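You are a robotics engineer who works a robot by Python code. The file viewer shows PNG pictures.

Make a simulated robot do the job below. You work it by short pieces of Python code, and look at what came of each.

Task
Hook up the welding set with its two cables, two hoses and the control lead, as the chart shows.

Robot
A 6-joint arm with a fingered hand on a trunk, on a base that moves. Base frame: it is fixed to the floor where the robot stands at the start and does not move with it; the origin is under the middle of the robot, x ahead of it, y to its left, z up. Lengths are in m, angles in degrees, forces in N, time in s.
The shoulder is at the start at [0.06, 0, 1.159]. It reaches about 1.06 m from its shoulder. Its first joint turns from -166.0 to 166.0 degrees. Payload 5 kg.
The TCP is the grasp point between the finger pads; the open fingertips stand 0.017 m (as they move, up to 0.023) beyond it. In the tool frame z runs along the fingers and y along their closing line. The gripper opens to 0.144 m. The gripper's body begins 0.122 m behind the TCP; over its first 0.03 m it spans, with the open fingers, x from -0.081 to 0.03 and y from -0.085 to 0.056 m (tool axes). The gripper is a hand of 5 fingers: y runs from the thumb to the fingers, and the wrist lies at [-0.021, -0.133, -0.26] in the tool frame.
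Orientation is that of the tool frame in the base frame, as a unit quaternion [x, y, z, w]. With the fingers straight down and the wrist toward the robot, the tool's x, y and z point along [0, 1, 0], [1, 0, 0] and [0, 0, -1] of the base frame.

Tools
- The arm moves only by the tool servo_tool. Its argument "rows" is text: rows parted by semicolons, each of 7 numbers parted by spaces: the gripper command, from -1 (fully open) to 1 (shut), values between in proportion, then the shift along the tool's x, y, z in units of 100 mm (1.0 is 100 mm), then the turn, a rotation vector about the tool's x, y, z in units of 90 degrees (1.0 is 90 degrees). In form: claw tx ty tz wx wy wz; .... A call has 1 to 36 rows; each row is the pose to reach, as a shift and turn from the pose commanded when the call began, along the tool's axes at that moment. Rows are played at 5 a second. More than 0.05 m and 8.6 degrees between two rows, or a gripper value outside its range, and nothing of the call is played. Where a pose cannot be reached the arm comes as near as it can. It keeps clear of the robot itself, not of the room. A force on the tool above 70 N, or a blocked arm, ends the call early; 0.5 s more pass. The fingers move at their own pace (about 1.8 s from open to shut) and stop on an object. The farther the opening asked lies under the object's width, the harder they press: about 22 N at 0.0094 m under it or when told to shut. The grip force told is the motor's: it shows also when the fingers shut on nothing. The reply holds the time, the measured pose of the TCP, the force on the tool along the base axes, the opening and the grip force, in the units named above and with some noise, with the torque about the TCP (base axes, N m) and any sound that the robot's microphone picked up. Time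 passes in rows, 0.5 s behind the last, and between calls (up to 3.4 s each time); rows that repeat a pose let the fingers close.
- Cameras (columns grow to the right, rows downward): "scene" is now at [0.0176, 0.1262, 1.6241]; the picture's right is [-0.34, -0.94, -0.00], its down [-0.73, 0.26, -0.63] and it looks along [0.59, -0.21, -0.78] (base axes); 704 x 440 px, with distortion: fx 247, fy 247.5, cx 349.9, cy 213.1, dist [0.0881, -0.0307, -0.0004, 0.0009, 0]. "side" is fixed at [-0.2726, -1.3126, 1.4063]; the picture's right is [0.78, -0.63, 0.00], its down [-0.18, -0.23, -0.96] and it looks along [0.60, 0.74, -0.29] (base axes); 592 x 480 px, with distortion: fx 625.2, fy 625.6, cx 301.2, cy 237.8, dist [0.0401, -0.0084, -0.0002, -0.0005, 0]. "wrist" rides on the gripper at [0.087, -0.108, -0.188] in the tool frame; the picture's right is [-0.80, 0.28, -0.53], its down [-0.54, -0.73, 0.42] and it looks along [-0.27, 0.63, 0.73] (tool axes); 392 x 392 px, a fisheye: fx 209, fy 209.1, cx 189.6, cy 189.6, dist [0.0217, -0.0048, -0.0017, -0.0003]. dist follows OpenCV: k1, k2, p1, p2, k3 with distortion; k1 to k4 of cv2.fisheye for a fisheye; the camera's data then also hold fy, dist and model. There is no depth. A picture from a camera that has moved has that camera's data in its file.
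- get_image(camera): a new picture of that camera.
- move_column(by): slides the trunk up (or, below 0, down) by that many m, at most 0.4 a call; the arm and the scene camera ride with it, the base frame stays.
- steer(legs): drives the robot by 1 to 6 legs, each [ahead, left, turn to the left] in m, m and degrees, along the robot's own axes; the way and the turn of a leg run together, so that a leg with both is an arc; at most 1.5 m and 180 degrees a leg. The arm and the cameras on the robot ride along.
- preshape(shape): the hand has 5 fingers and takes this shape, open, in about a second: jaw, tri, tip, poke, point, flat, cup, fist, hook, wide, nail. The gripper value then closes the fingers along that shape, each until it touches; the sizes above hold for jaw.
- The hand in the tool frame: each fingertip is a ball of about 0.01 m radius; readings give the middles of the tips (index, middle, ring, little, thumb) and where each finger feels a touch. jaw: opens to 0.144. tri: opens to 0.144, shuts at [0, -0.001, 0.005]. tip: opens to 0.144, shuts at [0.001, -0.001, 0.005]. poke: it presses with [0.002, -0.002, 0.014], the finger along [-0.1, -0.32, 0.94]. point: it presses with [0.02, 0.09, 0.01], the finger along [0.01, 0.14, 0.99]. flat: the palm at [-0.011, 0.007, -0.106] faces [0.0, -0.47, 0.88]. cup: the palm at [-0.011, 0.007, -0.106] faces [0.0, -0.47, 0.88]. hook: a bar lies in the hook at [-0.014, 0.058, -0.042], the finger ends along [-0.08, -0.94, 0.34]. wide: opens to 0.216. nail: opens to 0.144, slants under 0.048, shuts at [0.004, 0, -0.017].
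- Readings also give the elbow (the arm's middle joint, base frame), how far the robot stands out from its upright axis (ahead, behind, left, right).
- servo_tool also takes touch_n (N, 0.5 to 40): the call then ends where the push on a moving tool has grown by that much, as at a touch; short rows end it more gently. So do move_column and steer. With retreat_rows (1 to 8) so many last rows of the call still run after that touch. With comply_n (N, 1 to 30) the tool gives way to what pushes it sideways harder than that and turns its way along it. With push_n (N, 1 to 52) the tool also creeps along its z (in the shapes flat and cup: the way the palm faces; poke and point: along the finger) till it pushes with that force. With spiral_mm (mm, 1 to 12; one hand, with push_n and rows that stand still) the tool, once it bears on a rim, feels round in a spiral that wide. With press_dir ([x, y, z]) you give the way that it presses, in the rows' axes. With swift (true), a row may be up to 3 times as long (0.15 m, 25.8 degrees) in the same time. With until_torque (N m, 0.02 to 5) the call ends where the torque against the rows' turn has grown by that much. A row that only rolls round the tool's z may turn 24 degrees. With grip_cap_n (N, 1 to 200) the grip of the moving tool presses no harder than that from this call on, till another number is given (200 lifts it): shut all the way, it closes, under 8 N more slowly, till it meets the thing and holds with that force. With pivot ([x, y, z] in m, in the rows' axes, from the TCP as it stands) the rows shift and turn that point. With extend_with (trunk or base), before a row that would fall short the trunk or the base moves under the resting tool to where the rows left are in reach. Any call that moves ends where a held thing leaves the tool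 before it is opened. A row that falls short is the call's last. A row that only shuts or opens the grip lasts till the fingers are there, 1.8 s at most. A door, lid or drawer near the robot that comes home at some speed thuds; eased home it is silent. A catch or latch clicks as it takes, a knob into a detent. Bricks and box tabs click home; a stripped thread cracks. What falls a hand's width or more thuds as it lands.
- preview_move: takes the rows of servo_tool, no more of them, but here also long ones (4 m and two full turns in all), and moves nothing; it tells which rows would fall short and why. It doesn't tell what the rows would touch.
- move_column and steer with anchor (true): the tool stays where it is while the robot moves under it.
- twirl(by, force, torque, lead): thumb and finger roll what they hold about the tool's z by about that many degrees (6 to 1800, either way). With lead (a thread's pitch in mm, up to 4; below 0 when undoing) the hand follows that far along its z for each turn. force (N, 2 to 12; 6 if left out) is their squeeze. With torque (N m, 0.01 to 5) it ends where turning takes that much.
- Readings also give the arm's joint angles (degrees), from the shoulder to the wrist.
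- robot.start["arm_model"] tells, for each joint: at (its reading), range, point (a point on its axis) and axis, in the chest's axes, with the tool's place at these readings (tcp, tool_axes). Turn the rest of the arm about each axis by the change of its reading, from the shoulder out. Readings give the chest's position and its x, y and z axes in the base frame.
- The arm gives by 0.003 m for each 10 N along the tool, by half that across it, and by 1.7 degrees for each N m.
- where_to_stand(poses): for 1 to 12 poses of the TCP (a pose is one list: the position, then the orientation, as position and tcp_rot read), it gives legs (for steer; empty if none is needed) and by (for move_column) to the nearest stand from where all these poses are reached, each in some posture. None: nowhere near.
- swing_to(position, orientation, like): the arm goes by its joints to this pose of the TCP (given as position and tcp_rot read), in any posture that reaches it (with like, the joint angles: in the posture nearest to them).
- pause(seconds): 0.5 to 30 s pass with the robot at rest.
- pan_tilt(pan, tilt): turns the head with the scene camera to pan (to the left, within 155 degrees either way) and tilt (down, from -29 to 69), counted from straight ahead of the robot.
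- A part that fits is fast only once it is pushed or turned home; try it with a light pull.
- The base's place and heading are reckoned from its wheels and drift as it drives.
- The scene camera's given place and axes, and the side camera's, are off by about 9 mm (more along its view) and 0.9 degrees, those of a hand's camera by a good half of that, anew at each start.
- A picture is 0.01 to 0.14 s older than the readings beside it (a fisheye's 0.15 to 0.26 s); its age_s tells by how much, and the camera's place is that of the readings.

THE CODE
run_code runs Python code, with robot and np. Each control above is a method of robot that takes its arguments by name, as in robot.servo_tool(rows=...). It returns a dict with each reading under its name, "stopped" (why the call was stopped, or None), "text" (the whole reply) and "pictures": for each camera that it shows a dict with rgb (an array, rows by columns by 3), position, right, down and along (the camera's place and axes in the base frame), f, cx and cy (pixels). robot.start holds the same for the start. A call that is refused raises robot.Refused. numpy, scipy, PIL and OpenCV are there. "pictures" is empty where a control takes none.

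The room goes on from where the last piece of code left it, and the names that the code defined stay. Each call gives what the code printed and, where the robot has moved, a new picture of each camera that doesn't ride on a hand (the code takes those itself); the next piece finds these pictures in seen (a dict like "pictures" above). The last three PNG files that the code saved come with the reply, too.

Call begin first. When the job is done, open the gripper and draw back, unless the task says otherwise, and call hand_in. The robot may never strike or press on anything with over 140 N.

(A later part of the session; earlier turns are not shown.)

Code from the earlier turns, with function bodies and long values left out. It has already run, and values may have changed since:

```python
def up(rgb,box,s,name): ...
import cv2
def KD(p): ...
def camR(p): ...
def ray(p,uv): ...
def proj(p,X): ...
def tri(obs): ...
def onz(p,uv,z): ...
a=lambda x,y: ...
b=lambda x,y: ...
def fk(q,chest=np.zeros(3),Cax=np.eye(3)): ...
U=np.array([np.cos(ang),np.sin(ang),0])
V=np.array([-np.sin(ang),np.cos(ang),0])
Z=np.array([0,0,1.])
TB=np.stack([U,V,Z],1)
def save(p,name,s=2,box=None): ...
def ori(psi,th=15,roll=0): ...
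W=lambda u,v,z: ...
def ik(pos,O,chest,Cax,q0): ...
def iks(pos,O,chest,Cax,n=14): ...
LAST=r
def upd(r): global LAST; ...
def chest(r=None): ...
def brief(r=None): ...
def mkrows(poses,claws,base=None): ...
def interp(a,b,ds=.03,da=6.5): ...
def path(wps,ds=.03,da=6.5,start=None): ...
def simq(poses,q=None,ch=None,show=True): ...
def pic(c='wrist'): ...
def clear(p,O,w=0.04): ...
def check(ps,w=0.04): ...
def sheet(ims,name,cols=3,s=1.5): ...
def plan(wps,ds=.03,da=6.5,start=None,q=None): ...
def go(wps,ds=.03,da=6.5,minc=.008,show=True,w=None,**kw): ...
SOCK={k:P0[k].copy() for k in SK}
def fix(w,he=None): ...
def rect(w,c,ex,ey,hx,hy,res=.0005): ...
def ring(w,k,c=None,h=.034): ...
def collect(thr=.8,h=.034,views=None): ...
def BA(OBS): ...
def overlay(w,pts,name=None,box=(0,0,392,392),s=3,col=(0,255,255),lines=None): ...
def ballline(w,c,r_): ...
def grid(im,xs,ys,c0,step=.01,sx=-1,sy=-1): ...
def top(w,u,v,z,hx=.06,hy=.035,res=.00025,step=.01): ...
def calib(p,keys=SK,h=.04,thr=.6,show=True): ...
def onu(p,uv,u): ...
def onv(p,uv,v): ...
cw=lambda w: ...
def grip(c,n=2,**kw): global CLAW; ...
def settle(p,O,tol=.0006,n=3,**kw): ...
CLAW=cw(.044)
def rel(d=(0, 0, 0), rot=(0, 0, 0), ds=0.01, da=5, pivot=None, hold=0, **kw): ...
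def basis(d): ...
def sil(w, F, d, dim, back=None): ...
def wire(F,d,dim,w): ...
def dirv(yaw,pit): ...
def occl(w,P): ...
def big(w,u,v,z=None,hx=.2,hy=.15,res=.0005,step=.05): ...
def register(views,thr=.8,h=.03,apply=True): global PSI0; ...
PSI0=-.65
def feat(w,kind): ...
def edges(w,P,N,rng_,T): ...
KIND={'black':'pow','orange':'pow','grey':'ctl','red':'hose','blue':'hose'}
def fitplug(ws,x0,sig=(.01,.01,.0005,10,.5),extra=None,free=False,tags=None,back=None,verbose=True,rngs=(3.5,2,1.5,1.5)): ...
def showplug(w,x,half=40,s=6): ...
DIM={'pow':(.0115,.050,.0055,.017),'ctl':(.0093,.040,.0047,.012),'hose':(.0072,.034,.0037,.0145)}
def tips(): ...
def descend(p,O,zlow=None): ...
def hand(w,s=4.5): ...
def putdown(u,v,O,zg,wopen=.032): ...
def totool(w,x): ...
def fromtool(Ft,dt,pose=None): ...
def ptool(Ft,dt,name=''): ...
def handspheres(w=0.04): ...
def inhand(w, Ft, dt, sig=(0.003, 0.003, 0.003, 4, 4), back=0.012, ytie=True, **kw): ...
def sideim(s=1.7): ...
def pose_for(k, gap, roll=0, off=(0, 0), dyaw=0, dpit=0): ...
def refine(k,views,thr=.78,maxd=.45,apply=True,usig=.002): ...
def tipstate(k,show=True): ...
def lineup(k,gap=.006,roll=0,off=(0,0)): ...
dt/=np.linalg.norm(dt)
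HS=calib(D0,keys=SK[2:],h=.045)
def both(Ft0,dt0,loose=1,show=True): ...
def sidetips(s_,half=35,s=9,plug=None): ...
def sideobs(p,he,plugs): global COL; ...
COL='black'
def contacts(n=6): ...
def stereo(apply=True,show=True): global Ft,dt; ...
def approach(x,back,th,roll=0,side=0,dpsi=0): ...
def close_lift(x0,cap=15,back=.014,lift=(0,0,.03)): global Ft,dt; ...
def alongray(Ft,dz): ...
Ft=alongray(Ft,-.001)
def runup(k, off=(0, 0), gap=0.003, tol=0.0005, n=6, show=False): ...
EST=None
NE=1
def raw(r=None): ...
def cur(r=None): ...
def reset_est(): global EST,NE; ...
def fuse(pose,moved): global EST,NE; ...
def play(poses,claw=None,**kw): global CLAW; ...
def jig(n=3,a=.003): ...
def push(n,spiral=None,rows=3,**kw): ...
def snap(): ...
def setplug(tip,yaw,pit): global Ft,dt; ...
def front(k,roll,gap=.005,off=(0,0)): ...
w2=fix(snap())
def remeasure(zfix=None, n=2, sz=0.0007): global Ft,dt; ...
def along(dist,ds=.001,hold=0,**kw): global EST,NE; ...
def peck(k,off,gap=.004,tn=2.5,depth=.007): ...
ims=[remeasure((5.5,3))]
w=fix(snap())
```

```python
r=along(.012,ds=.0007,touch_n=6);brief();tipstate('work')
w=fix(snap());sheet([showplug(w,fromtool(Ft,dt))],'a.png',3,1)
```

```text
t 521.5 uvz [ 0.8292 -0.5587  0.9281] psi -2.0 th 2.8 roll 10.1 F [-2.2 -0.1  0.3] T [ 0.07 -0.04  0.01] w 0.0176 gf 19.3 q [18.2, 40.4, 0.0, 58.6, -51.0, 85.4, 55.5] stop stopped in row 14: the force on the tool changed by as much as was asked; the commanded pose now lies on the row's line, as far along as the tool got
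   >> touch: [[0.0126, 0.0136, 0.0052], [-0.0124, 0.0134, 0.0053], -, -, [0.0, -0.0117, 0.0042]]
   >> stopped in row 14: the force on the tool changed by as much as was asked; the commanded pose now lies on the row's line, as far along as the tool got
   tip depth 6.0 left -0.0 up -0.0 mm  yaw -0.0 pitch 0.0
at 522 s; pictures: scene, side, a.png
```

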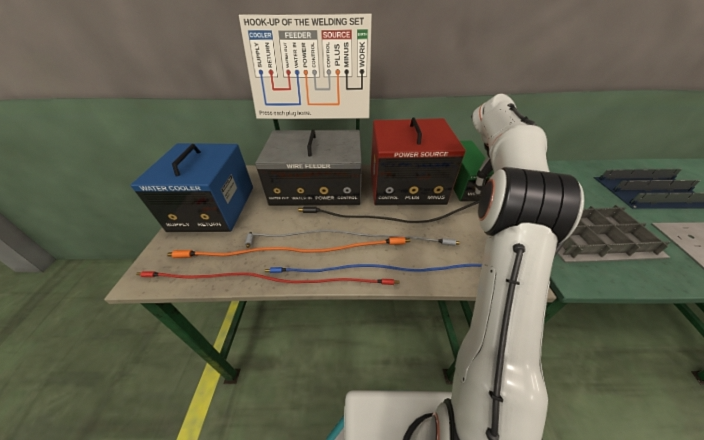

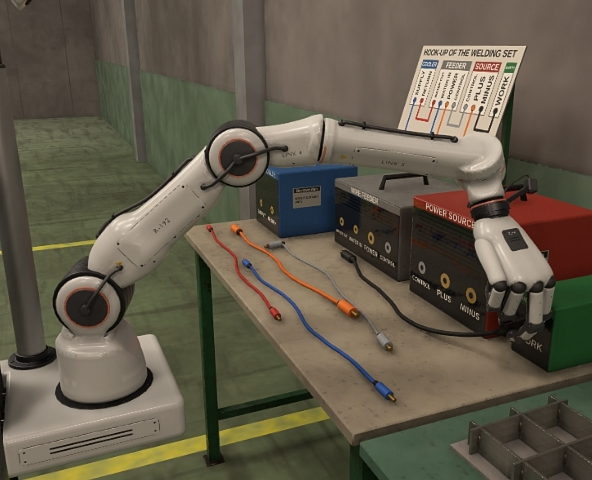

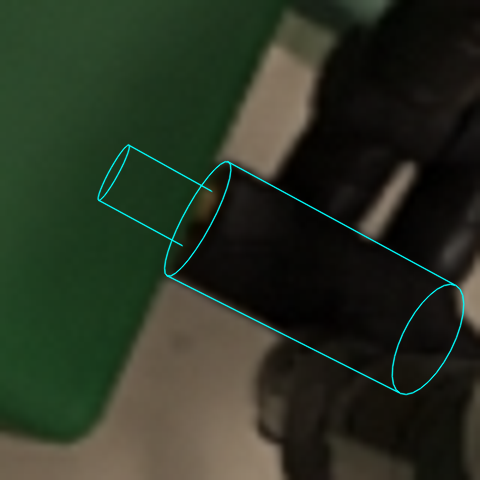

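```python
r=along(.015,ds=.0007,touch_n=13);brief();tipstate('work')
w=fix(snap());brief();sheet([showplug(w,fromtool(Ft,dt)),overlay(pic('side'),[],box=(470,280,570,380),s=4.8)],'a.png',3,1)
```

```text
t 526.2 uvz [ 0.8338 -0.559   0.9286] psi -1.8 th 2.7 roll 10.3 F [-5.6 -0.5  0.6] T [-0.02 -0.01 -0.02] w 0.0182 gf 19.1 q [18.1, 41.9, 0.0, 56.1, -51.3, 86.7, 54.5] stop stopped in row 18: the force on the tool changed by as much as was asked; the commanded pose now lies on the row's line, as far along as the tool got
   >> touch: [[0.0126, 0.0123, 0.0043], [-0.0135, 0.0132, 0.005], -, -, [0.0, -0.0109, 0.0039]]
   >> stopped in row 18: the force on the tool changed by as much as was asked; the commanded pose now lies on the row's line, as far along as the tool got
   tip depth 10.6 left -0.0 up -0.0 mm  yaw -0.0 pitch 0.0
t 526.7 uvz [ 0.8337 -0.559   0.9286] psi -1.8 th 2.7 roll 10.3 F [-5.7 -0.6  0.9] T [ 0.03 -0.    0.02] w 0.0182 gf 18.5 q [18.1, 41.8, 0.0, 56.2, -51.3, 86.5, 54.6] stop None
   >> touch: [[0.0131, 0.0121, 0.0052], [-0.0127, 0.013, 0.0047], -, -, [0.0008, -0.0107, 0.0038]]
at 527 s; pictures: scene, side, a.png
```

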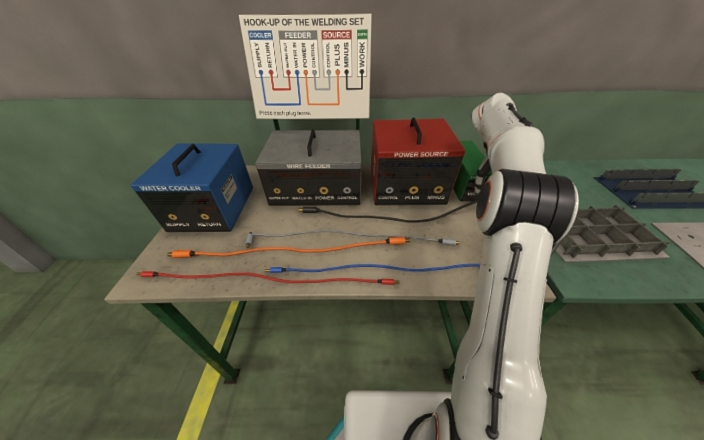

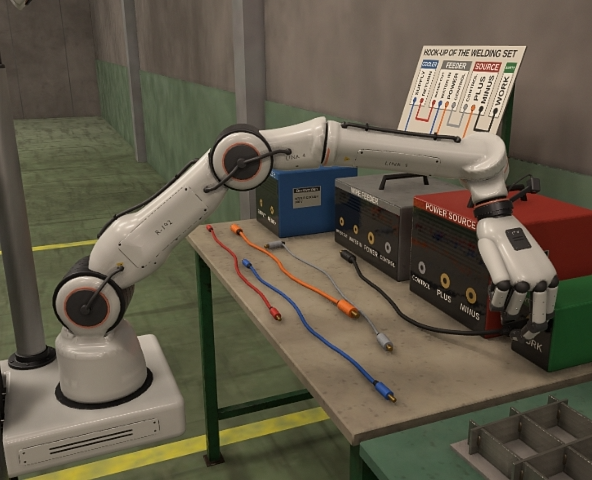

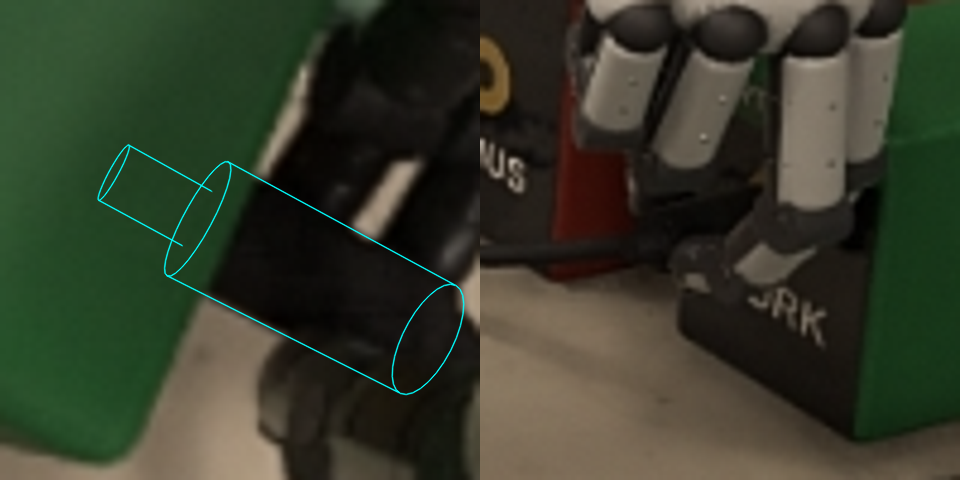

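```python
r=along(.014,ds=.0007,touch_n=20,grip_cap_n=200);brief();tipstate('work')
w=fix(snap());brief();sheet([showplug(w,fromtool(Ft,dt)),overlay(pic('side'),[],box=(470,280,570,380),s=4.8)],'a.png',3,1)
```

```text
t 531.3 uvz [ 0.8455 -0.5612  0.9298] psi -2.2 th 2.4 roll 10.2 F [-18.1   2.3   2.2] T [ 0.01  0.11 -0.1 ] w 0.0175 gf 21.8 q [17.8, 45.0, 0.0, 51.0, -52.3, 89.7, 52.8] stop None
   >> touch: [[0.0122, 0.0117, 0.0048], [-0.0133, 0.0135, 0.0042], -, -, [-0.0071, -0.0105, 0.0027]]
   tip depth 24.2 left -0.3 up 0.1 mm  yaw -0.1 pitch -0.1
t 531.8 uvz [ 0.8458 -0.5612  0.9298] psi -2.2 th 2.4 roll 10.2 F [-18.2   1.4   2.2] T [-0.02  0.08 -0.05] w 0.0175 gf 22.5 q [17.8, 45.0, 0.0, 51.0, -52.4, 89.6, 52.8] stop None
   >> touch: [[0.0117, 0.0125, 0.0054], [-0.013, 0.0131, 0.0042], -, -, [-0.0066, -0.0097, 0.0031]]
at 532 s; pictures: scene, side, a.png
```

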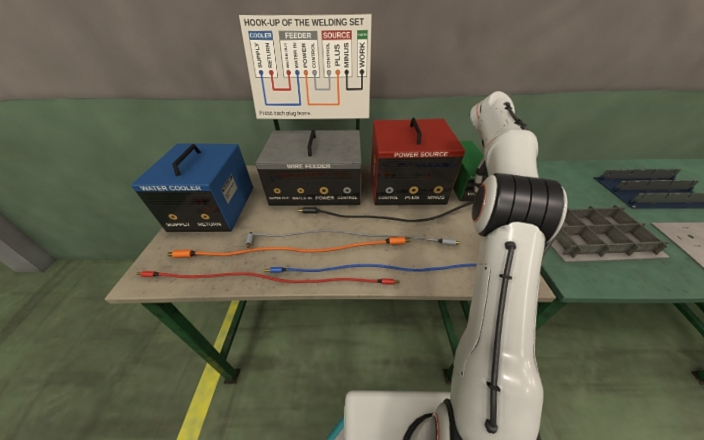

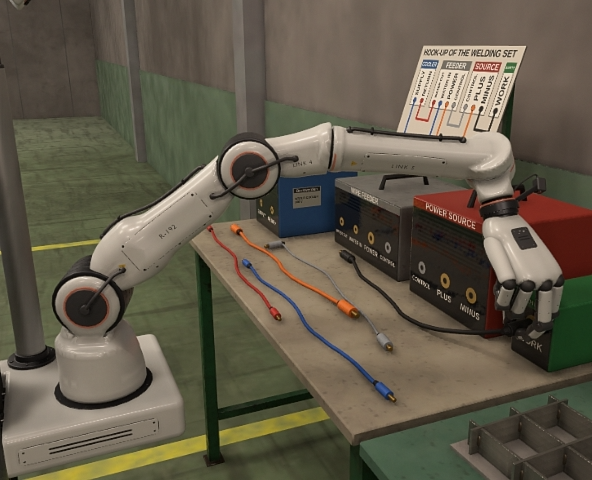

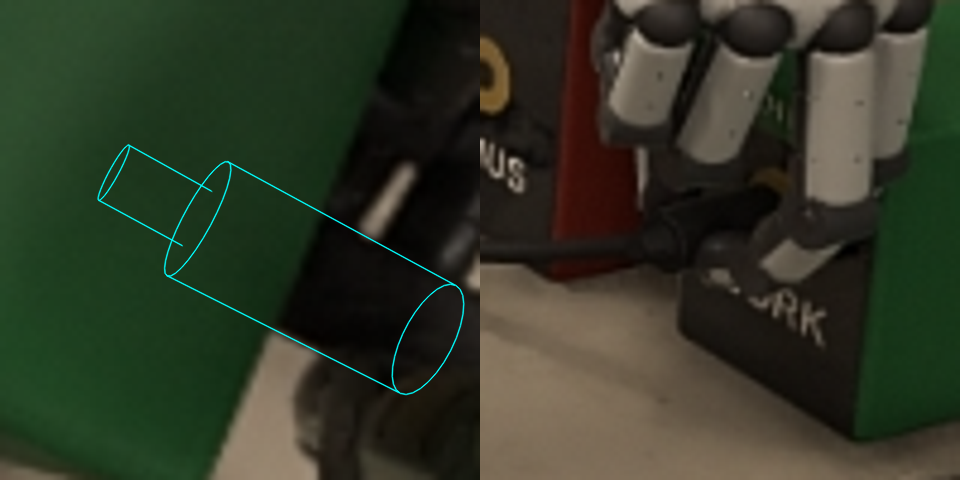

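```python
reset_est()
along(-.005,ds=.001);brief()
grip(cw(.036),2);brief()
rel((-.012,0,.03),ds=.005);rel((-.03,0,.02));
go([(W(.77,-.58,.97),ori(15,13))]);jig(1);wa=fix(snap())
go([(W(.70,-.35,1.0),ori(25,13))]);s_=fix(pic('side'),HS)
def seatpose(k,gap=0): return np.r_[(SOCK[k]-dirv(PSI0,0)*gap)@TB,PSI0,0]
sheet([showplug(wa,seatpose('work')),overlay(wa,[],box=tuple(np.r_[proj(wa,SOCK['work']-U*.01).astype(int)-40,proj(wa,SOCK['work']-U*.01).astype(int)+40]),s=6),showplug(s_,seatpose('work'),half=30,s=8),overlay(s_,[],box=(495,297,555,357),s=8)],'a.png',4,1)
```

```text
t 533.0 uvz [ 0.8436 -0.5593  0.9296] psi -1.8 th 2.7 roll 10.1 F [-4.3 -0.4  0.1] T [-0.03  0.04 -0.04] w 0.0172 gf 22.2 q [17.9, 43.8, 0.0, 52.9, -51.9, 88.2, 53.6] stop None
   >> touch: [[0.0118, 0.0131, 0.0044], [-0.0126, 0.014, 0.004], -, -, [-0.0053, -0.0105, 0.0028]]
t 535.1 uvz [ 0.8433 -0.5593  0.9298] psi -1.9 th 2.9 roll 10.2 F [-0.5 -0.2 -0.3] T [0. 0. 0.] w 0.0345 gf 0.1 q [17.9, 43.6, 0.0, 53.2, -51.7, 88.0, 53.6] stop None
t 539.5 uvz [ 0.7721 -0.5794  0.9717] psi 15.6 th 12.9 roll -0.3 F [-0.3  0.1  0.4] T [-0.03  0.03  0.  ] w 0.0345 gf 0.1 q [22.6, 17.1, 0.0, 91.8, -45.6, 49.1, 61.9] stop None
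t 543.2 uvz [ 0.7008 -0.3477  0.9971] psi 24.9 th 12.9 roll -0.5 F [ 0.2 -0.1  0.4] T [-0.01  0.03  0.03] w 0.0345 gf 0.1 q [-0.3, -4.3, 0.0, 113.8, -54.4, 57.6, 74.5] stop None
at 543 s; pictures: scene, side, a.png
```

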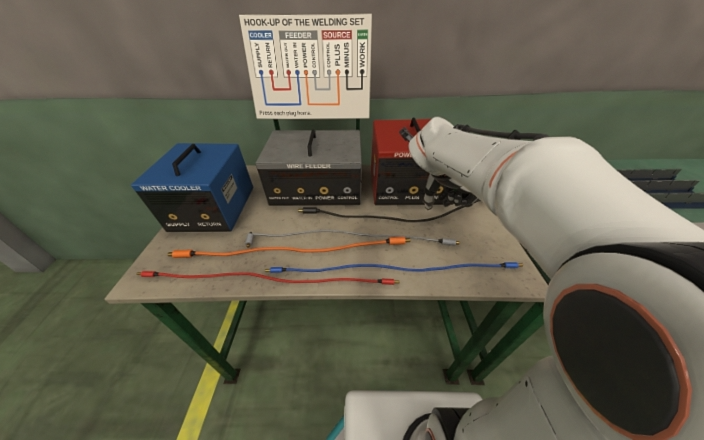

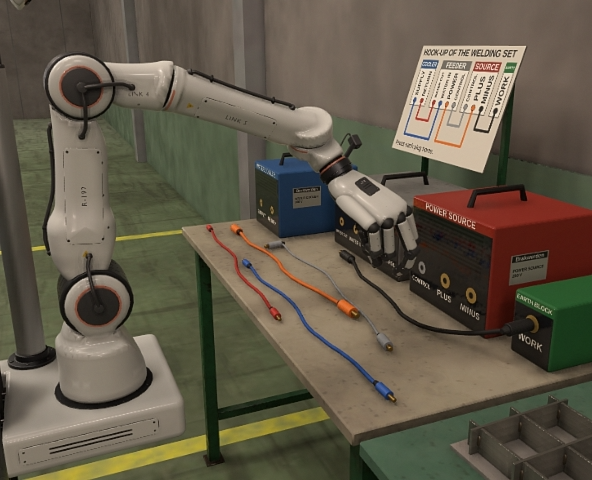

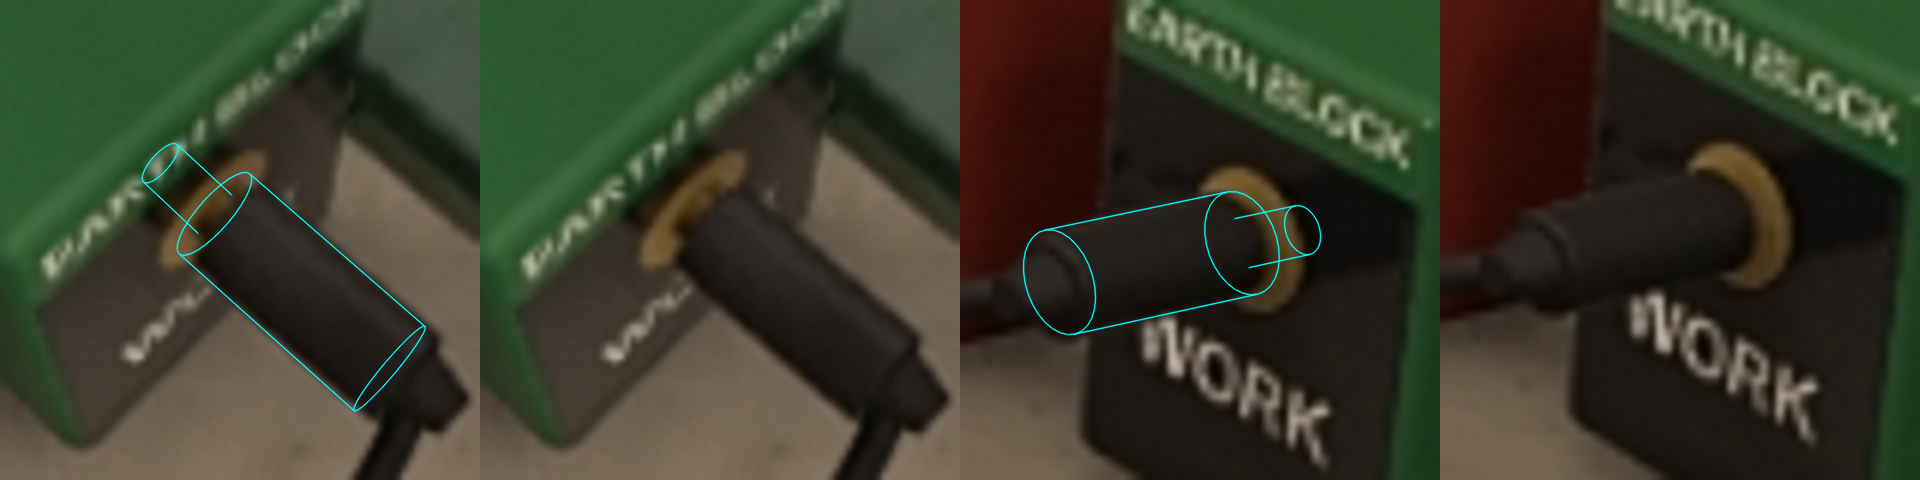

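```python
upd(robot.preshape(shape='tip'));grip(cw(.0),3,grip_cap_n=15);tips();reset_est()
def pushpose(k,back,th=60,roll=0,up=0,left=0):
    O=ori(PSI0,th,roll);c=np.array([.001,-.001,.004])
    return SOCK[k]-dirv(PSI0,0)*back+Z*up+V*left-O@c,O
p,O=pushpose('work',.085);print(clear(p,O,.005),clear(*pushpose('work',.055),.005))
wps=[(W(.72,-.50,1.0),ori(5,30)),(p+Z*.05-U*.02,O),(p,O)]
ps,Q,e,stp=plan(wps);print(e,stp,np.round(Q.min(0)),np.round(Q.max(0)),np.round(Q[-1]),check(ps,.005))
for ro in (15,30):
    wps=[(W(.72,-.50,1.0),ori(5,30,ro)),pushpose('work',.085,roll=ro)]
    ps,Q,e,stp=plan(wps);print(ro,e,stp,np.round(Q.min(0)),np.round(Q.max(0)),np.round(Q[-1]),check(ps,.005))
```

```text
tips [[0.0021, 0.0061, 0.0059], [-0.0117, -0.0048, -0.0817], [0.0002, -0.0093, 0.0037]]
((0.0701, 'earth', 0), 0.0462) ((0.0401, 'earth', 0), 0.0462)
0.04226938025460089 10.972460886960562 [   1.   -5.    0.  114. -107.   21.   76.] [ 23.  12.   0. 124. -54.  56. 172.] [  21.   12.    0.  117. -104.   24.  172.] ((0.0701, 'earth', 0), 0.0462)
15 0.02334247678466333 18.39619080787614 [  1.  -4.   0. 109. -91.   7.  72.] [ 27.  12.   0. 120. -24.  56. 172.] [ 27.  12.   0. 117. -87.   7. 172.] ((0.0701, 'earth', 0), 0.0372)
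30 7.2767017403876985e-09 21.581028644402863 [  1.  -4.   0. 101. -52.   6.   2.] [ 32.  13.   0. 118.  92.  56.  74.] [ 32.  13.   0. 118.  92.   6.   2.] ((0.0702, 'earth', 0), 0.0294)
at 551 s; pictures: scene, side
```

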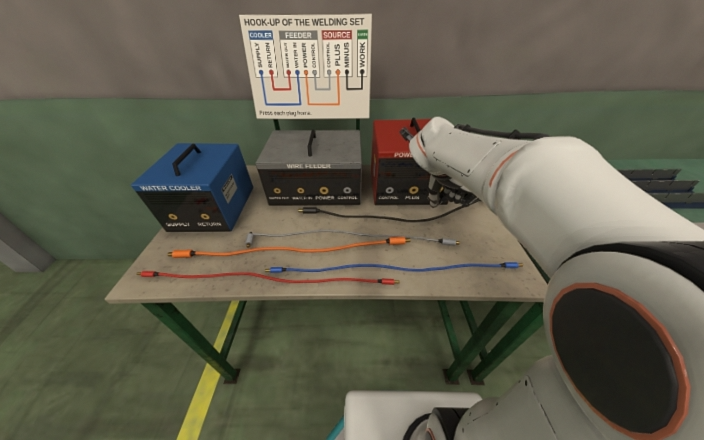

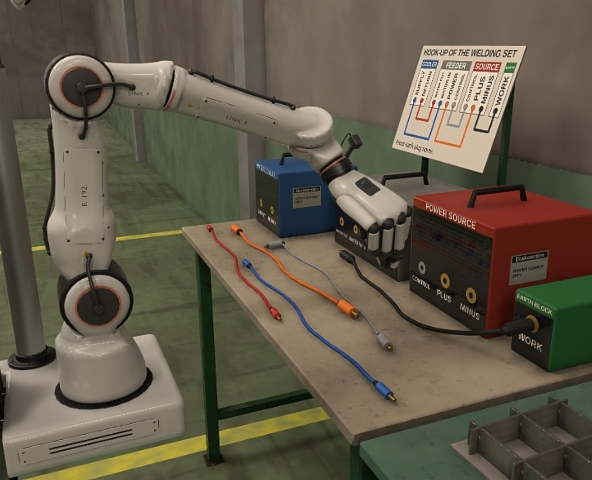

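```python
ch=chest()
for dz in (0,-.12):
  for k in ('work','plus','power'):
    for th,ro in [(45,0),(45,20),(50,40),(60,45),(60,70),(65,90)]:
        p,O=pushpose(k,.06,th,ro)
        qs=[q for q in iks(p,O,ch[0]+Z*dz,ch[1],8) if q[5]>0]
        print(dz,k,th,ro,[np.round(q[[0,1,3,4,5,6]]).astype(int).tolist() for q in qs],clear(p,O,.005)[1])
```

```text
0 work 45 0 [[20, 16, 113, -99, 25, 161]] 0.0498
0 work 45 20 [[27, 17, 106, -21, 18, 95]] 0.0458
0 work 50 40 [[34, 20, 102, 26, 29, 55]] 0.0345
0 work 60 45 [[35, 18, 109, 52, 22, 42]] 0.0234
0 work 60 70 [[41, 26, 100, 47, 49, 46]] 0.0136
0 work 65 90 [[44, 30, 98, 51, 62, 50]] 0.0057
0 plus 45 0 [[-9, 10, 120, -92, 52, 160]] 0.0505
0 plus 45 20 [[-1, 6, 119, -63, 32, 148]] 0.0464
0 plus 50 40 [[8, 5, 121, -15, 17, 120]] 0.0351
0 plus 60 45 [[7, 4, 127, -46, 6, 166]] 0.024
0 plus 60 70 [[17, 8, 125, 68, 26, 54]] 0.0142
0 plus 65 90 [[21, 11, 126, 79, 41, 48]] 0.0064
0 power 45 0 [[-42, 32, 88, -85, 87, 149]] 0.0491
0 power 45 20 [[-37, 23, 96, -68, 66, 160]] 0.0451
0 power 50 40 [] 0.0338
0 power 60 45 [[-35, 17, 110, -73, 41, -156]] 0.0227
0 power 60 70 [[-27, 13, 118, -69, 12, -132]] 0.0129
0 power 65 90 [] 0.005
-0.12 work 45 0 [[20, 8, 105, -65, 31, 122]] 0.0498
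-0.12 work 45 20 [[27, 10, 97, -18, 36, 82]] 0.0458
-0.12 work 50 40 [[34, 14, 93, 10, 45, 64]] 0.0345
-0.12 work 60 45 [[35, 11, 101, 24, 35, 65]] 0.0234
-0.12 work 60 70 [[41, 18, 92, 33, 59, 59]] 0.0136
-0.12 work 65 90 [[44, 22, 92, 40, 70, 63]] 0.0057
-0.12 plus 45 0 [[-9, 2, 112, -79, 58, 136]] 0.0505
-0.12 plus 45 20 [[-1, -1, 110, -48, 47, 123]] 0.0464
-0.12 plus 50 40 [[8, -3, 112, -15, 37, 109]] 0.0351
-0.12 plus 60 45 [[7, -5, 119, -16, 25, 126]] 0.024
-0.12 plus 60 70 [[17, -2, 117, 35, 37, 84]] 0.0142
-0.12 plus 65 90 [[22, 0, 119, 55, 45, 76]] 0.0064
-0.12 power 45 0 [[-42, 26, 80, -86, 96, 133]] 0.0491
-0.12 power 45 20 [] 0.0451
-0.12 power 50 40 [[-32, 10, 97, -51, 57, 158]] 0.0338
-0.12 power 60 45 [] 0.0227
-0.12 power 60 70 [] 0.0129
-0.12 power 65 90 [[-24, 2, 117, 3, 9, 172]] 0.005
at 551 s; pictures: none, as the robot has not moved
```

```python
def column(by):
    r=upd(robot.move_column(by=by));reset_est();brief()
go([(W(.70,-.42,1.12),ori(15,20))]);column(-.12)
p,O=pushpose('work',.09,55,20)
go([(p+Z*.05-U*.02,O),(p,O)],ds=.015,da=4);jig(3);play(interp(cur(),(p,O)))
w=fix(snap());s_=fix(pic('side'),HS)
sheet([overlay(w,[],box=(110,130,270,290),s=4,lines=wire(SOCK['work']-dirv(PSI0,0)*.0035,dirv(PSI0,0),DIM['pow'],w)),overlay(s_,[],box=(420,260,560,400),s=4.5)],'a.png',4,1)
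```

```text
t 552.4 uvz [ 0.7009 -0.419   1.1204] psi 15.1 th 20.3 roll 0.2 F [ 0.8 -0.9  0.6] T [ 0.03  0.02 -0.01] w 0.0 gf 14.4 q [8.4, -7.5, 0.0, 101.1, -49.5, 67.1, 64.9] stop None
t 554.4 uvz [ 0.7004 -0.4179  1.0011] psi 15.1 th 20.3 roll 0.1 F [ 0.2 -0.2 -0.5] T [ 0.03 -0.01  0.03] w 0.0 gf 14.7 q [8.4, -7.6, 0.0, 101.3, -49.7, 66.9, 65.1] stop None
t 558.0 uvz [ 0.7781 -0.5605  0.9213] psi -26.7 th 50.4 roll 19.8 F [-0.4  0.7 -0.5] T [ 0.02 -0.02  0.01] w 0.0 gf 15.3 q [28.9, 3.2, 0.0, 110.5, -14.9, 18.5, 93.7] stop None
at 561 s; pictures: scene, side, a.png
```

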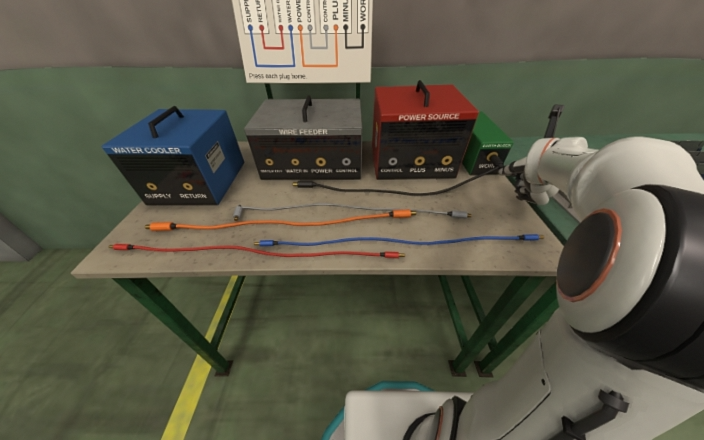

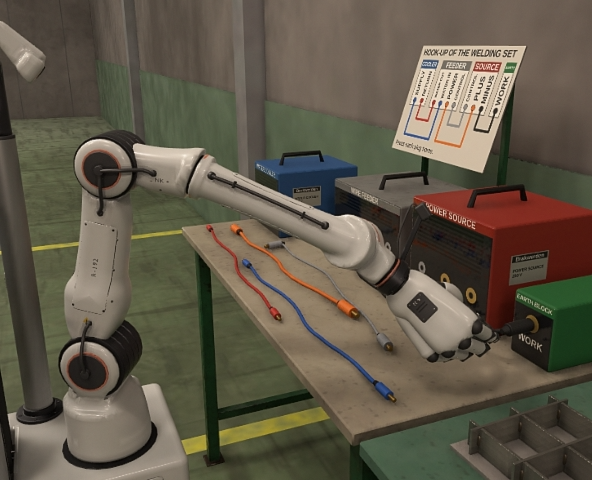

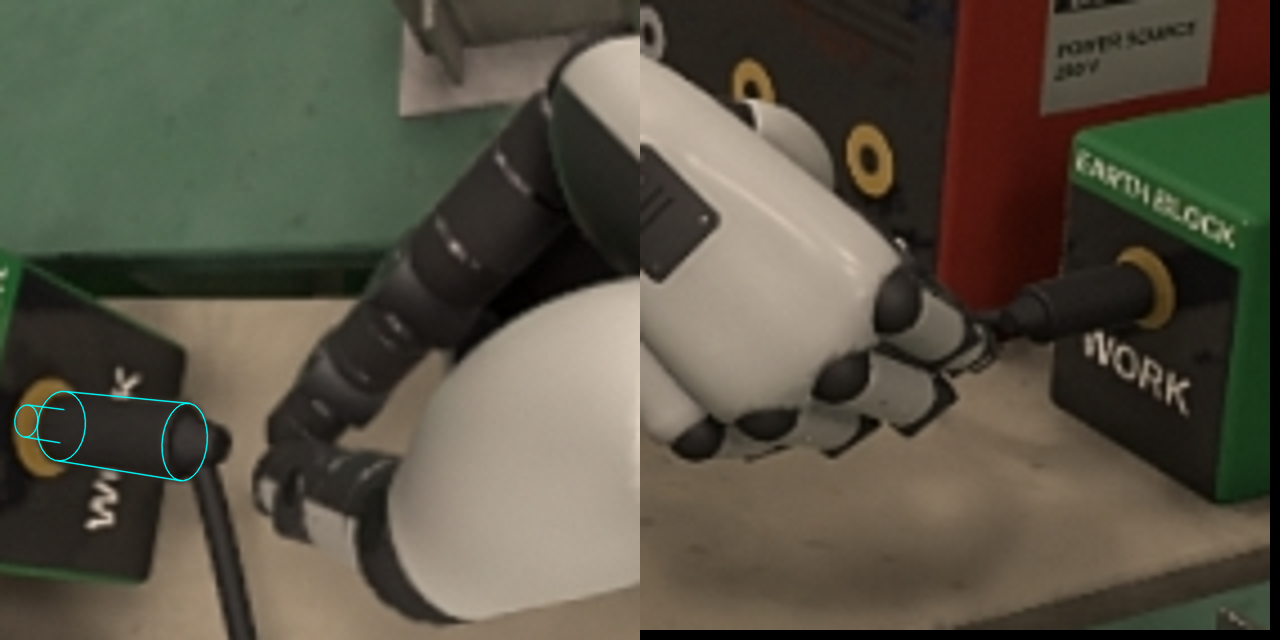

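```python
def backdist(k):
    p,O=raw();return round(float((SOCK[k]-(p+O@np.array([.001,-.001,.004])))@dirv(PSI0,0))*1000,1)
r=along(.035,ds=.001,touch_n=3);brief();print(backdist('work'))
w1=fix(snap())
r=along(.014,ds=.0005,touch_n=26);brief();print(backdist('work'))
w=fix(snap());s_=fix(pic('side'),HS);brief()
sheet([overlay(w_,[],box=(130,180,250,300),s=5) for w_ in (w1,w)]+[overlay(s_,[],box=(450,280,560,380),s=6)],'a.png',4,1)
```

```text
t 565.6 uvz [ 0.7908 -0.5618  0.9255] psi -27.2 th 50.0 roll 20.4 F [-0.6  0.7  1.1] T [ 0.01  0.   -0.01] w 0.0 gf 10.3 q [28.3, 5.1, 0.0, 107.8, -15.3, 19.9, 94.0] stop stopped in row 18: the force on the tool changed by as much as was asked; the commanded pose now lies on the row's line, as far along as the tool got
   >> stopped in row 18: the force on the tool changed by as much as was asked; the commanded pose now lies on the row's line, as far along as the tool got
76.0
t 572.4 uvz [ 0.7979 -0.5639  0.9266] psi -27.2 th 50.0 roll 20.4 F [-21.   -2.3   2.5] T [-0.02  0.06  0.14] w 0.0 gf 5.0 q [27.9, 6.3, 0.0, 106.1, -16.1, 20.7, 94.4] stop None
   >> touch: [[0.0011, -0.0002, 0.0073], -, -, -, [-0.0009, -0.0086, 0.0089]]
68.8
t 572.9 uvz [ 0.798  -0.5638  0.9268] psi -27.2 th 50.0 roll 20.4 F [-20.6  -2.2   3.2] T [0.03 0.07 0.18] w 0.0 gf 4.5 q [27.9, 6.3, 0.0, 106.1, -16.1, 20.7, 94.3] stop None
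   >> touch: [[0.0003, 0.0001, 0.0084], -, -, -, [-0.002, -0.0085, 0.0087]]
at 573 s; pictures: scene, side, a.png
```

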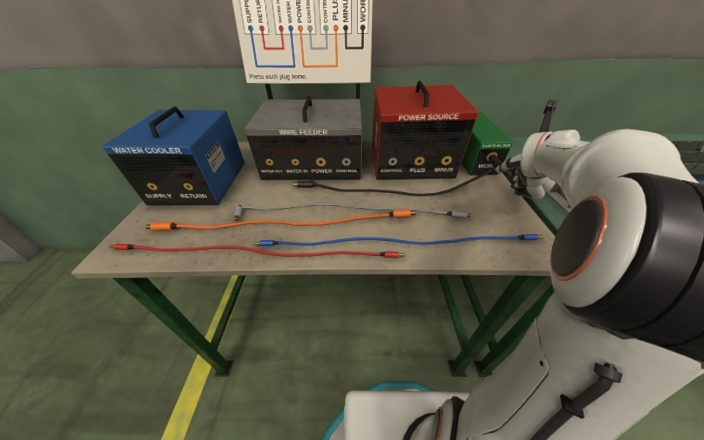

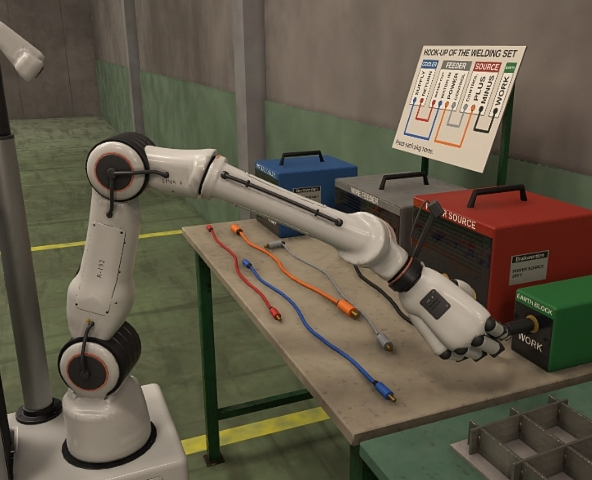

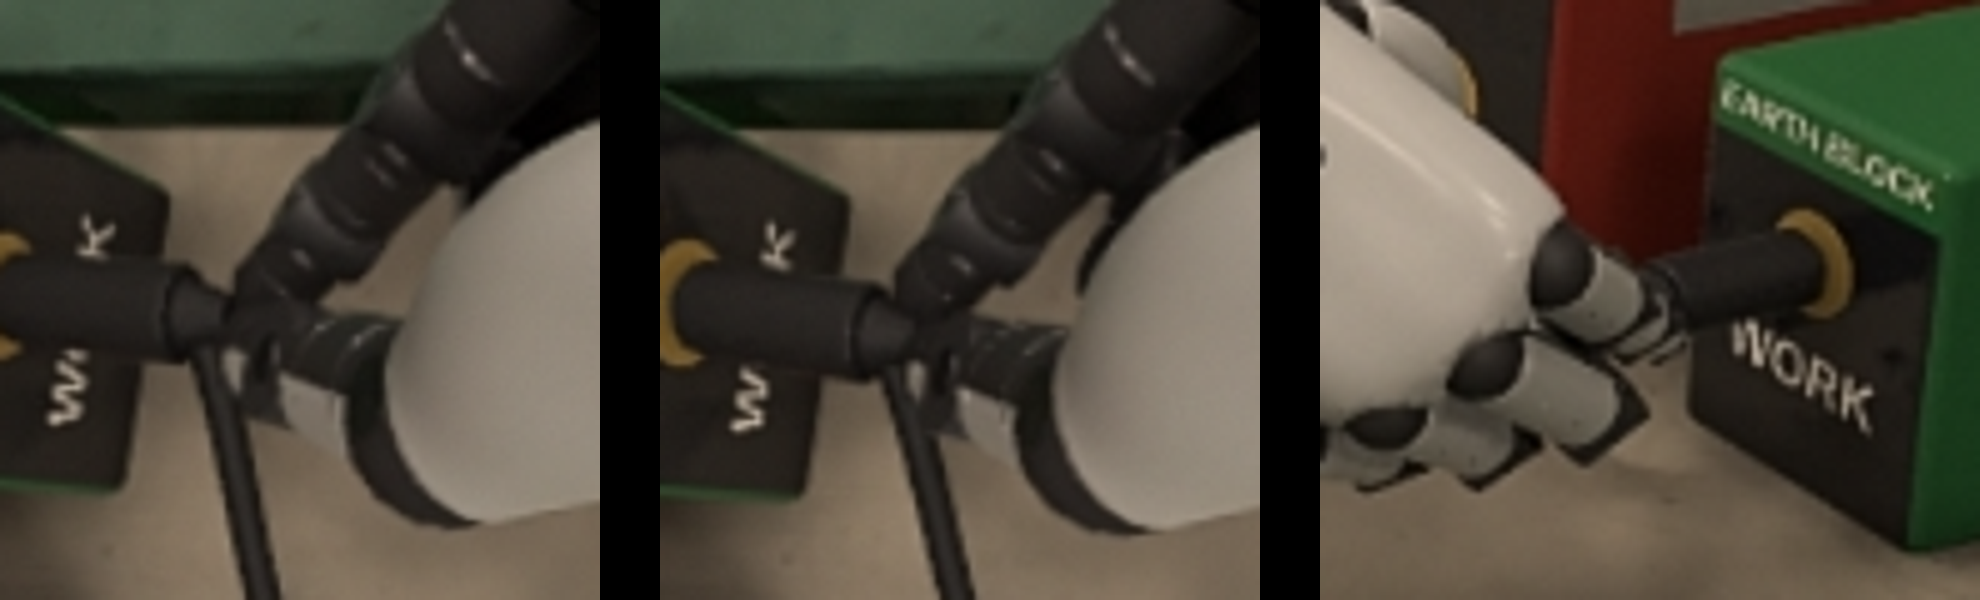

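```python
def rawstep(dist,n=3,**kw):
    p,O=raw();d=O.T@dirv(PSI0,0)*dist*10
    rows=';'.join('%.3f %.5f %.5f %.5f 0 0 0'%(CLAW,*(d*min(1,(i+1)/n))) for i in range(n+2))
    r=upd(robot.servo_tool(rows=rows,**kw));reset_est();return r
def sounds(r=None):
    r=r or LAST
    return [l for l in r['text'].split('\n') if any(t in l.lower() for t in('sound','click','heard','thud','microph'))]
ims=[]
for i in range(4):
    r=rawstep(.002);F=np.array(r['mean force'])@TB;print(np.round(F,1),backdist('work'),np.round(np.array(r['torque'])@TB,2),r.get('touch'),sounds())
    ims.append(overlay(pic('side'),[],box=(500,305,550,350),s=9))
    if F[0]<-34: break
sheet(ims,'a.png',4,1)
```

```text
[-22.   -3.5   3.5] 68.7 [0.02 0.07 0.15] [[0.0011, -0.0005, 0.0089], None, None, None, [-0.0012, -0.0079, 0.0093]] []
[-25.3  -2.2   4.6] 67.8 [-0.01  0.09  0.2 ] [[-0.0008, 0.0009, 0.0088], None, None, None, [-0.003, -0.0087, 0.0089]] []
[-28.2  -2.2   5.4] 65.3 [0.05 0.1  0.21] [[-0.0007, 0.0002, 0.0095], None, None, None, [-0.0043, -0.0078, 0.0086]] []
[-31.5  -2.1   7.4] 65.2 [0.13 0.15 0.26] [[0.0007, 0.001, 0.009], None, None, None, [-0.0047, -0.0084, 0.0093]] []
at 577 s; pictures: scene, side, a.png
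```

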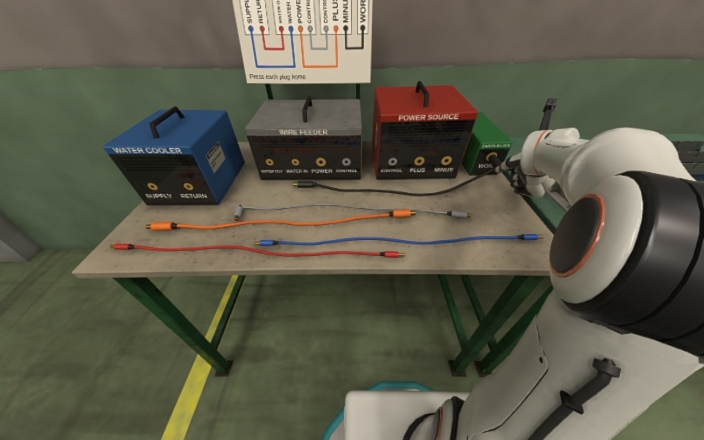

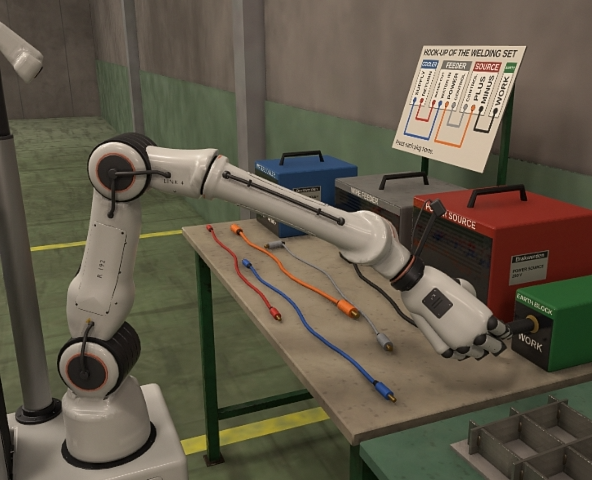

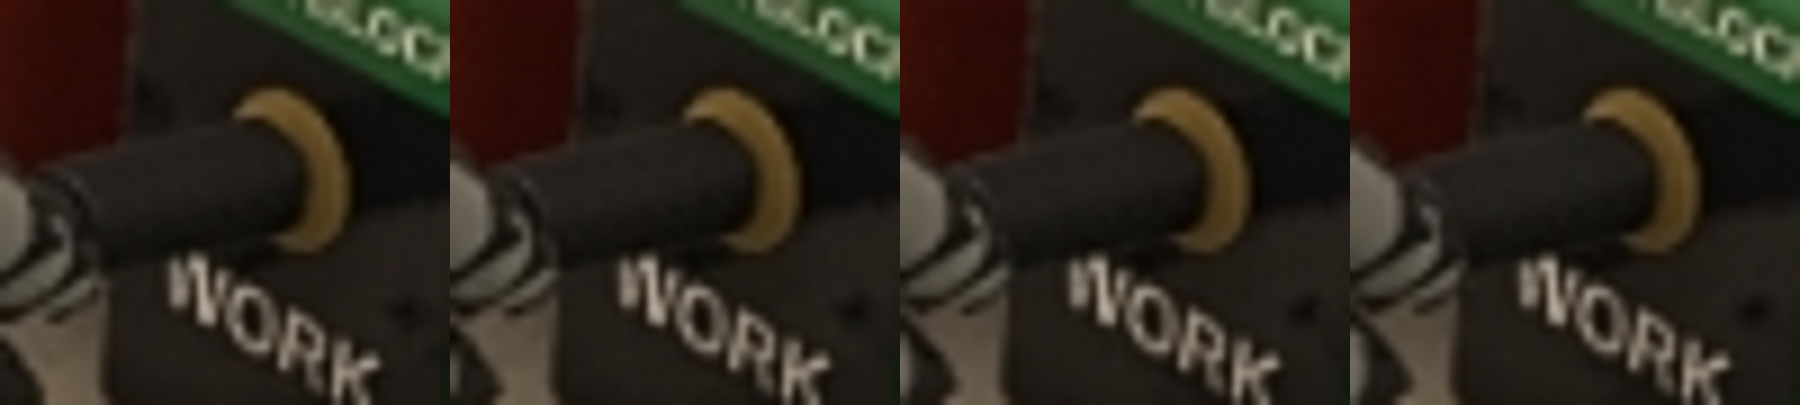

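```python
rawstep(-.024,8);brief();along(-.015,ds=.005)
go([(W(.76,-.57,1.0),ori(10,25,10)),(W(.80,-.60,.975),ori(0,5,15))],ds=.015,da=4);jig(1);wb=fix(snap())
def gapview(w,k,res=.0002):
    # rectified on the plane through the plug's axis that faces the camera
    n=dirv(PSI0,0);v=w['position']-SOCK[k];m=v-n*(v@n);m/=np.linalg.norm(m);e=np.cross(m,n)
    im,xs,ys=rect(w,SOCK[k]-n*.028,n,-e,.044,.024,res);im=im.copy()
    for s_ in np.arange(-.07,.011,.005):
        i=int(round((s_+.028-xs[0])/res));im[:14 if round(s_*1000)%10 else 26,i]=(0,255,255)
        if round(s_*1000)%10==0: cv2.putText(im,'%d'%round(s_*1000),(i-10,38),cv2.FONT_HERSHEY_SIMPLEX,.35,(0,255,255),1)
    i=int(round((.028-xs[0])/res));im[::5,i]=(0,255,255)
    print('camera ahead of panel by %.3f, dist %.3f'%(v@n,np.linalg.norm(v)))
    return np.clip(255*(im/255.)**.7,0,255).astype(np.uint8)
sheet([gapview(wa,'work'),gapview(wb,'work')],'a.png',2,2)
```

```text
t 579.8 uvz [ 0.79   -0.5621  0.9245] psi -27.3 th 50.0 roll 20.4 F [0.2 0.1 0.2] T [-0.03  0.05  0.02] w 0.0 gf 11.0 q [28.2, 4.8, 0.0, 108.1, -15.4, 19.9, 94.0] stop None
t 590.3 uvz [ 0.7999 -0.6018  0.9748] psi -1.4 th 4.9 roll 14.9 F [-0.   0.8  0.4] T [ 0.03 -0.05  0.02] w 0.0 gf 15.0 q [24.8, 46.7, 0.0, 23.5, -58.0, 118.0, 23.2] stop None
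camera ahead of panel by -0.083, dist 0.275
camera ahead of panel by 0.001, dist 0.263
at 592 s; pictures: scene, side, a.png
```

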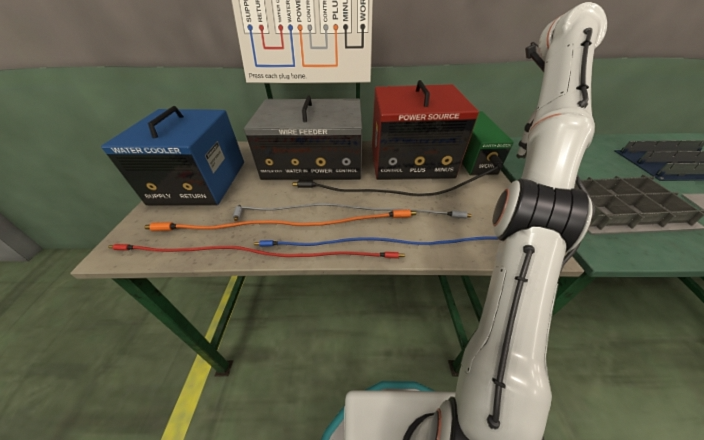

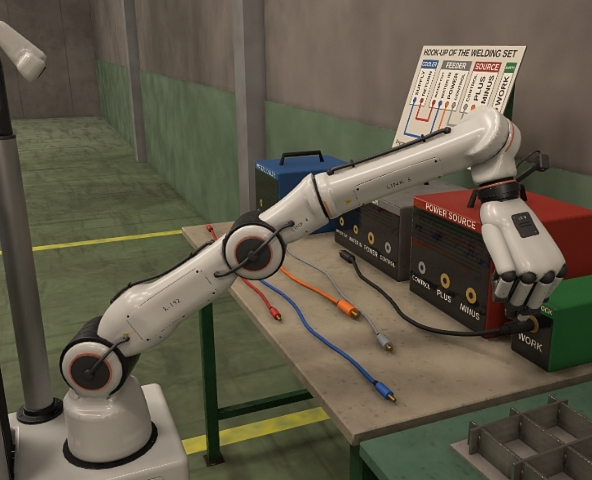

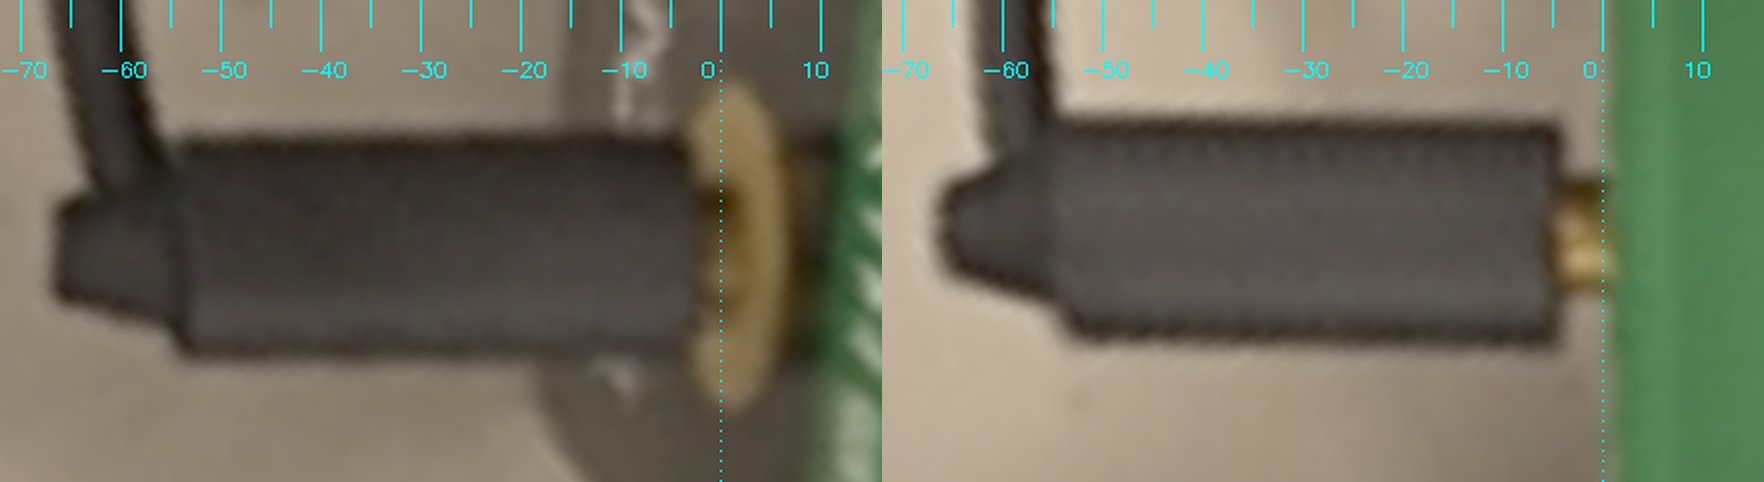

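```python
def rawmove(d,n=3,hold=2,**kw):
    p,O=raw();d=O.T@(TB@np.array(d,float))*10
    rows=';'.join('%.3f %.5f %.5f %.5f 0 0 0'%(CLAW,*(d*min(1,(i+1)/n))) for i in range(n+hold))
    r=upd(robot.servo_tool(rows=rows,**kw));reset_est();return r
def force(t=1.0):
    r=upd(robot.pause(seconds=t));return np.array(r.get('mean force',r['wrist_force']))@TB
def press_null(k,target,F0=np.zeros(3),steps=14,g=.00035,ga=.0004,show=True):
    for i in range(steps):
        F=force()-F0
        if show: print(np.round(F,1),backdist(k),np.round(np.array(LAST['torque'])@TB,2),sounds())
        ax=np.clip((target+F[0])*ga,-.003,.003)
        r=rawmove((ax,np.clip(F[1]*g,-.0015,.0015),np.clip(F[2]*g,-.0015,.0015)))
        if sounds(): print(sounds())
p,O=pushpose('work',.09,55,20,up=.001)
go([(W(.76,-.57,1.0),ori(10,25,10)),(p+Z*.05-U*.02,O),(p,O)],ds=.015,da=4);jig(3);play(interp(cur(),(p,O)))
F0=force(2);print(F0)
r=along(.03,ds=.001,touch_n=3);print(backdist('work'))
press_null('work',30,F0,steps=16)
sheet([overlay(pic('side'),[],box=(490,300,550,360),s=9),hand(pic())],'a.png',4,1)
```

```text
t 603.0 uvz [ 0.7785 -0.5596  0.9242] psi -26.4 th 50.4 roll 19.8 F [-0.6  0.6 -0.6] T [-0.02  0.04  0.05] w 0.0 gf 15.2 q [28.7, 3.0, 0.0, 110.4, -14.6, 18.9, 92.9] stop None
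[-0.1667 -0.1425 -0.02  ]
76.3
[-1.3  0.3 -0.3] 76.3 [ 0.02  0.02 -0.01] []
[-5.9 -0.7 -0.4] 74.6 [ 0.05  0.02 -0.04] []
[-11.6  -0.8  -0.2] 72.4 [-0.03  0.   -0.03] []
[-18.5  -1.4  -0.6] 72.7 [ 0.01  0.05 -0.02] []
['heard: snap']
[-15.9  -0.9  -0.4] 68.9 [ 0.03  0.05 -0.03] []
[-21.   -2.1   0.4] 68.2 [ 0.    0.02 -0.05] []
[-14.   -5.1   0.6] 64.3 [0.02 0.06 0.03] []
[-20.5  -4.9  -0. ] 63.4 [-0.    0.08  0.09] []
[-15.1  -8.7   0.1] 57.2 [-0.04  0.03  0.09] []
[-20.9  -7.8   0.1] 56.2 [-0.05  0.01  0.15] []
[ -7.1 -12.2   0.1] 48.2 [-0.02  0.02 -0.02] []
[-11.2  -9.9   0.2] 45.7 [-0.03  0.04  0.06] []
[-9.3 -7.1 -0. ] 41.9 [-0.02  0.    0.09] []
[-11.9  -8.   -0.1] 40.5 [-0.02  0.03  0.1 ] []
[-11.9  -6.3  -0.9] 38.0 [-0.06 -0.04  0.18] []
[-2.  -7.9  1.4] 30.1 [0.05 0.01 0.1 ] []
at 647 s; pictures: scene, side, a.png
```

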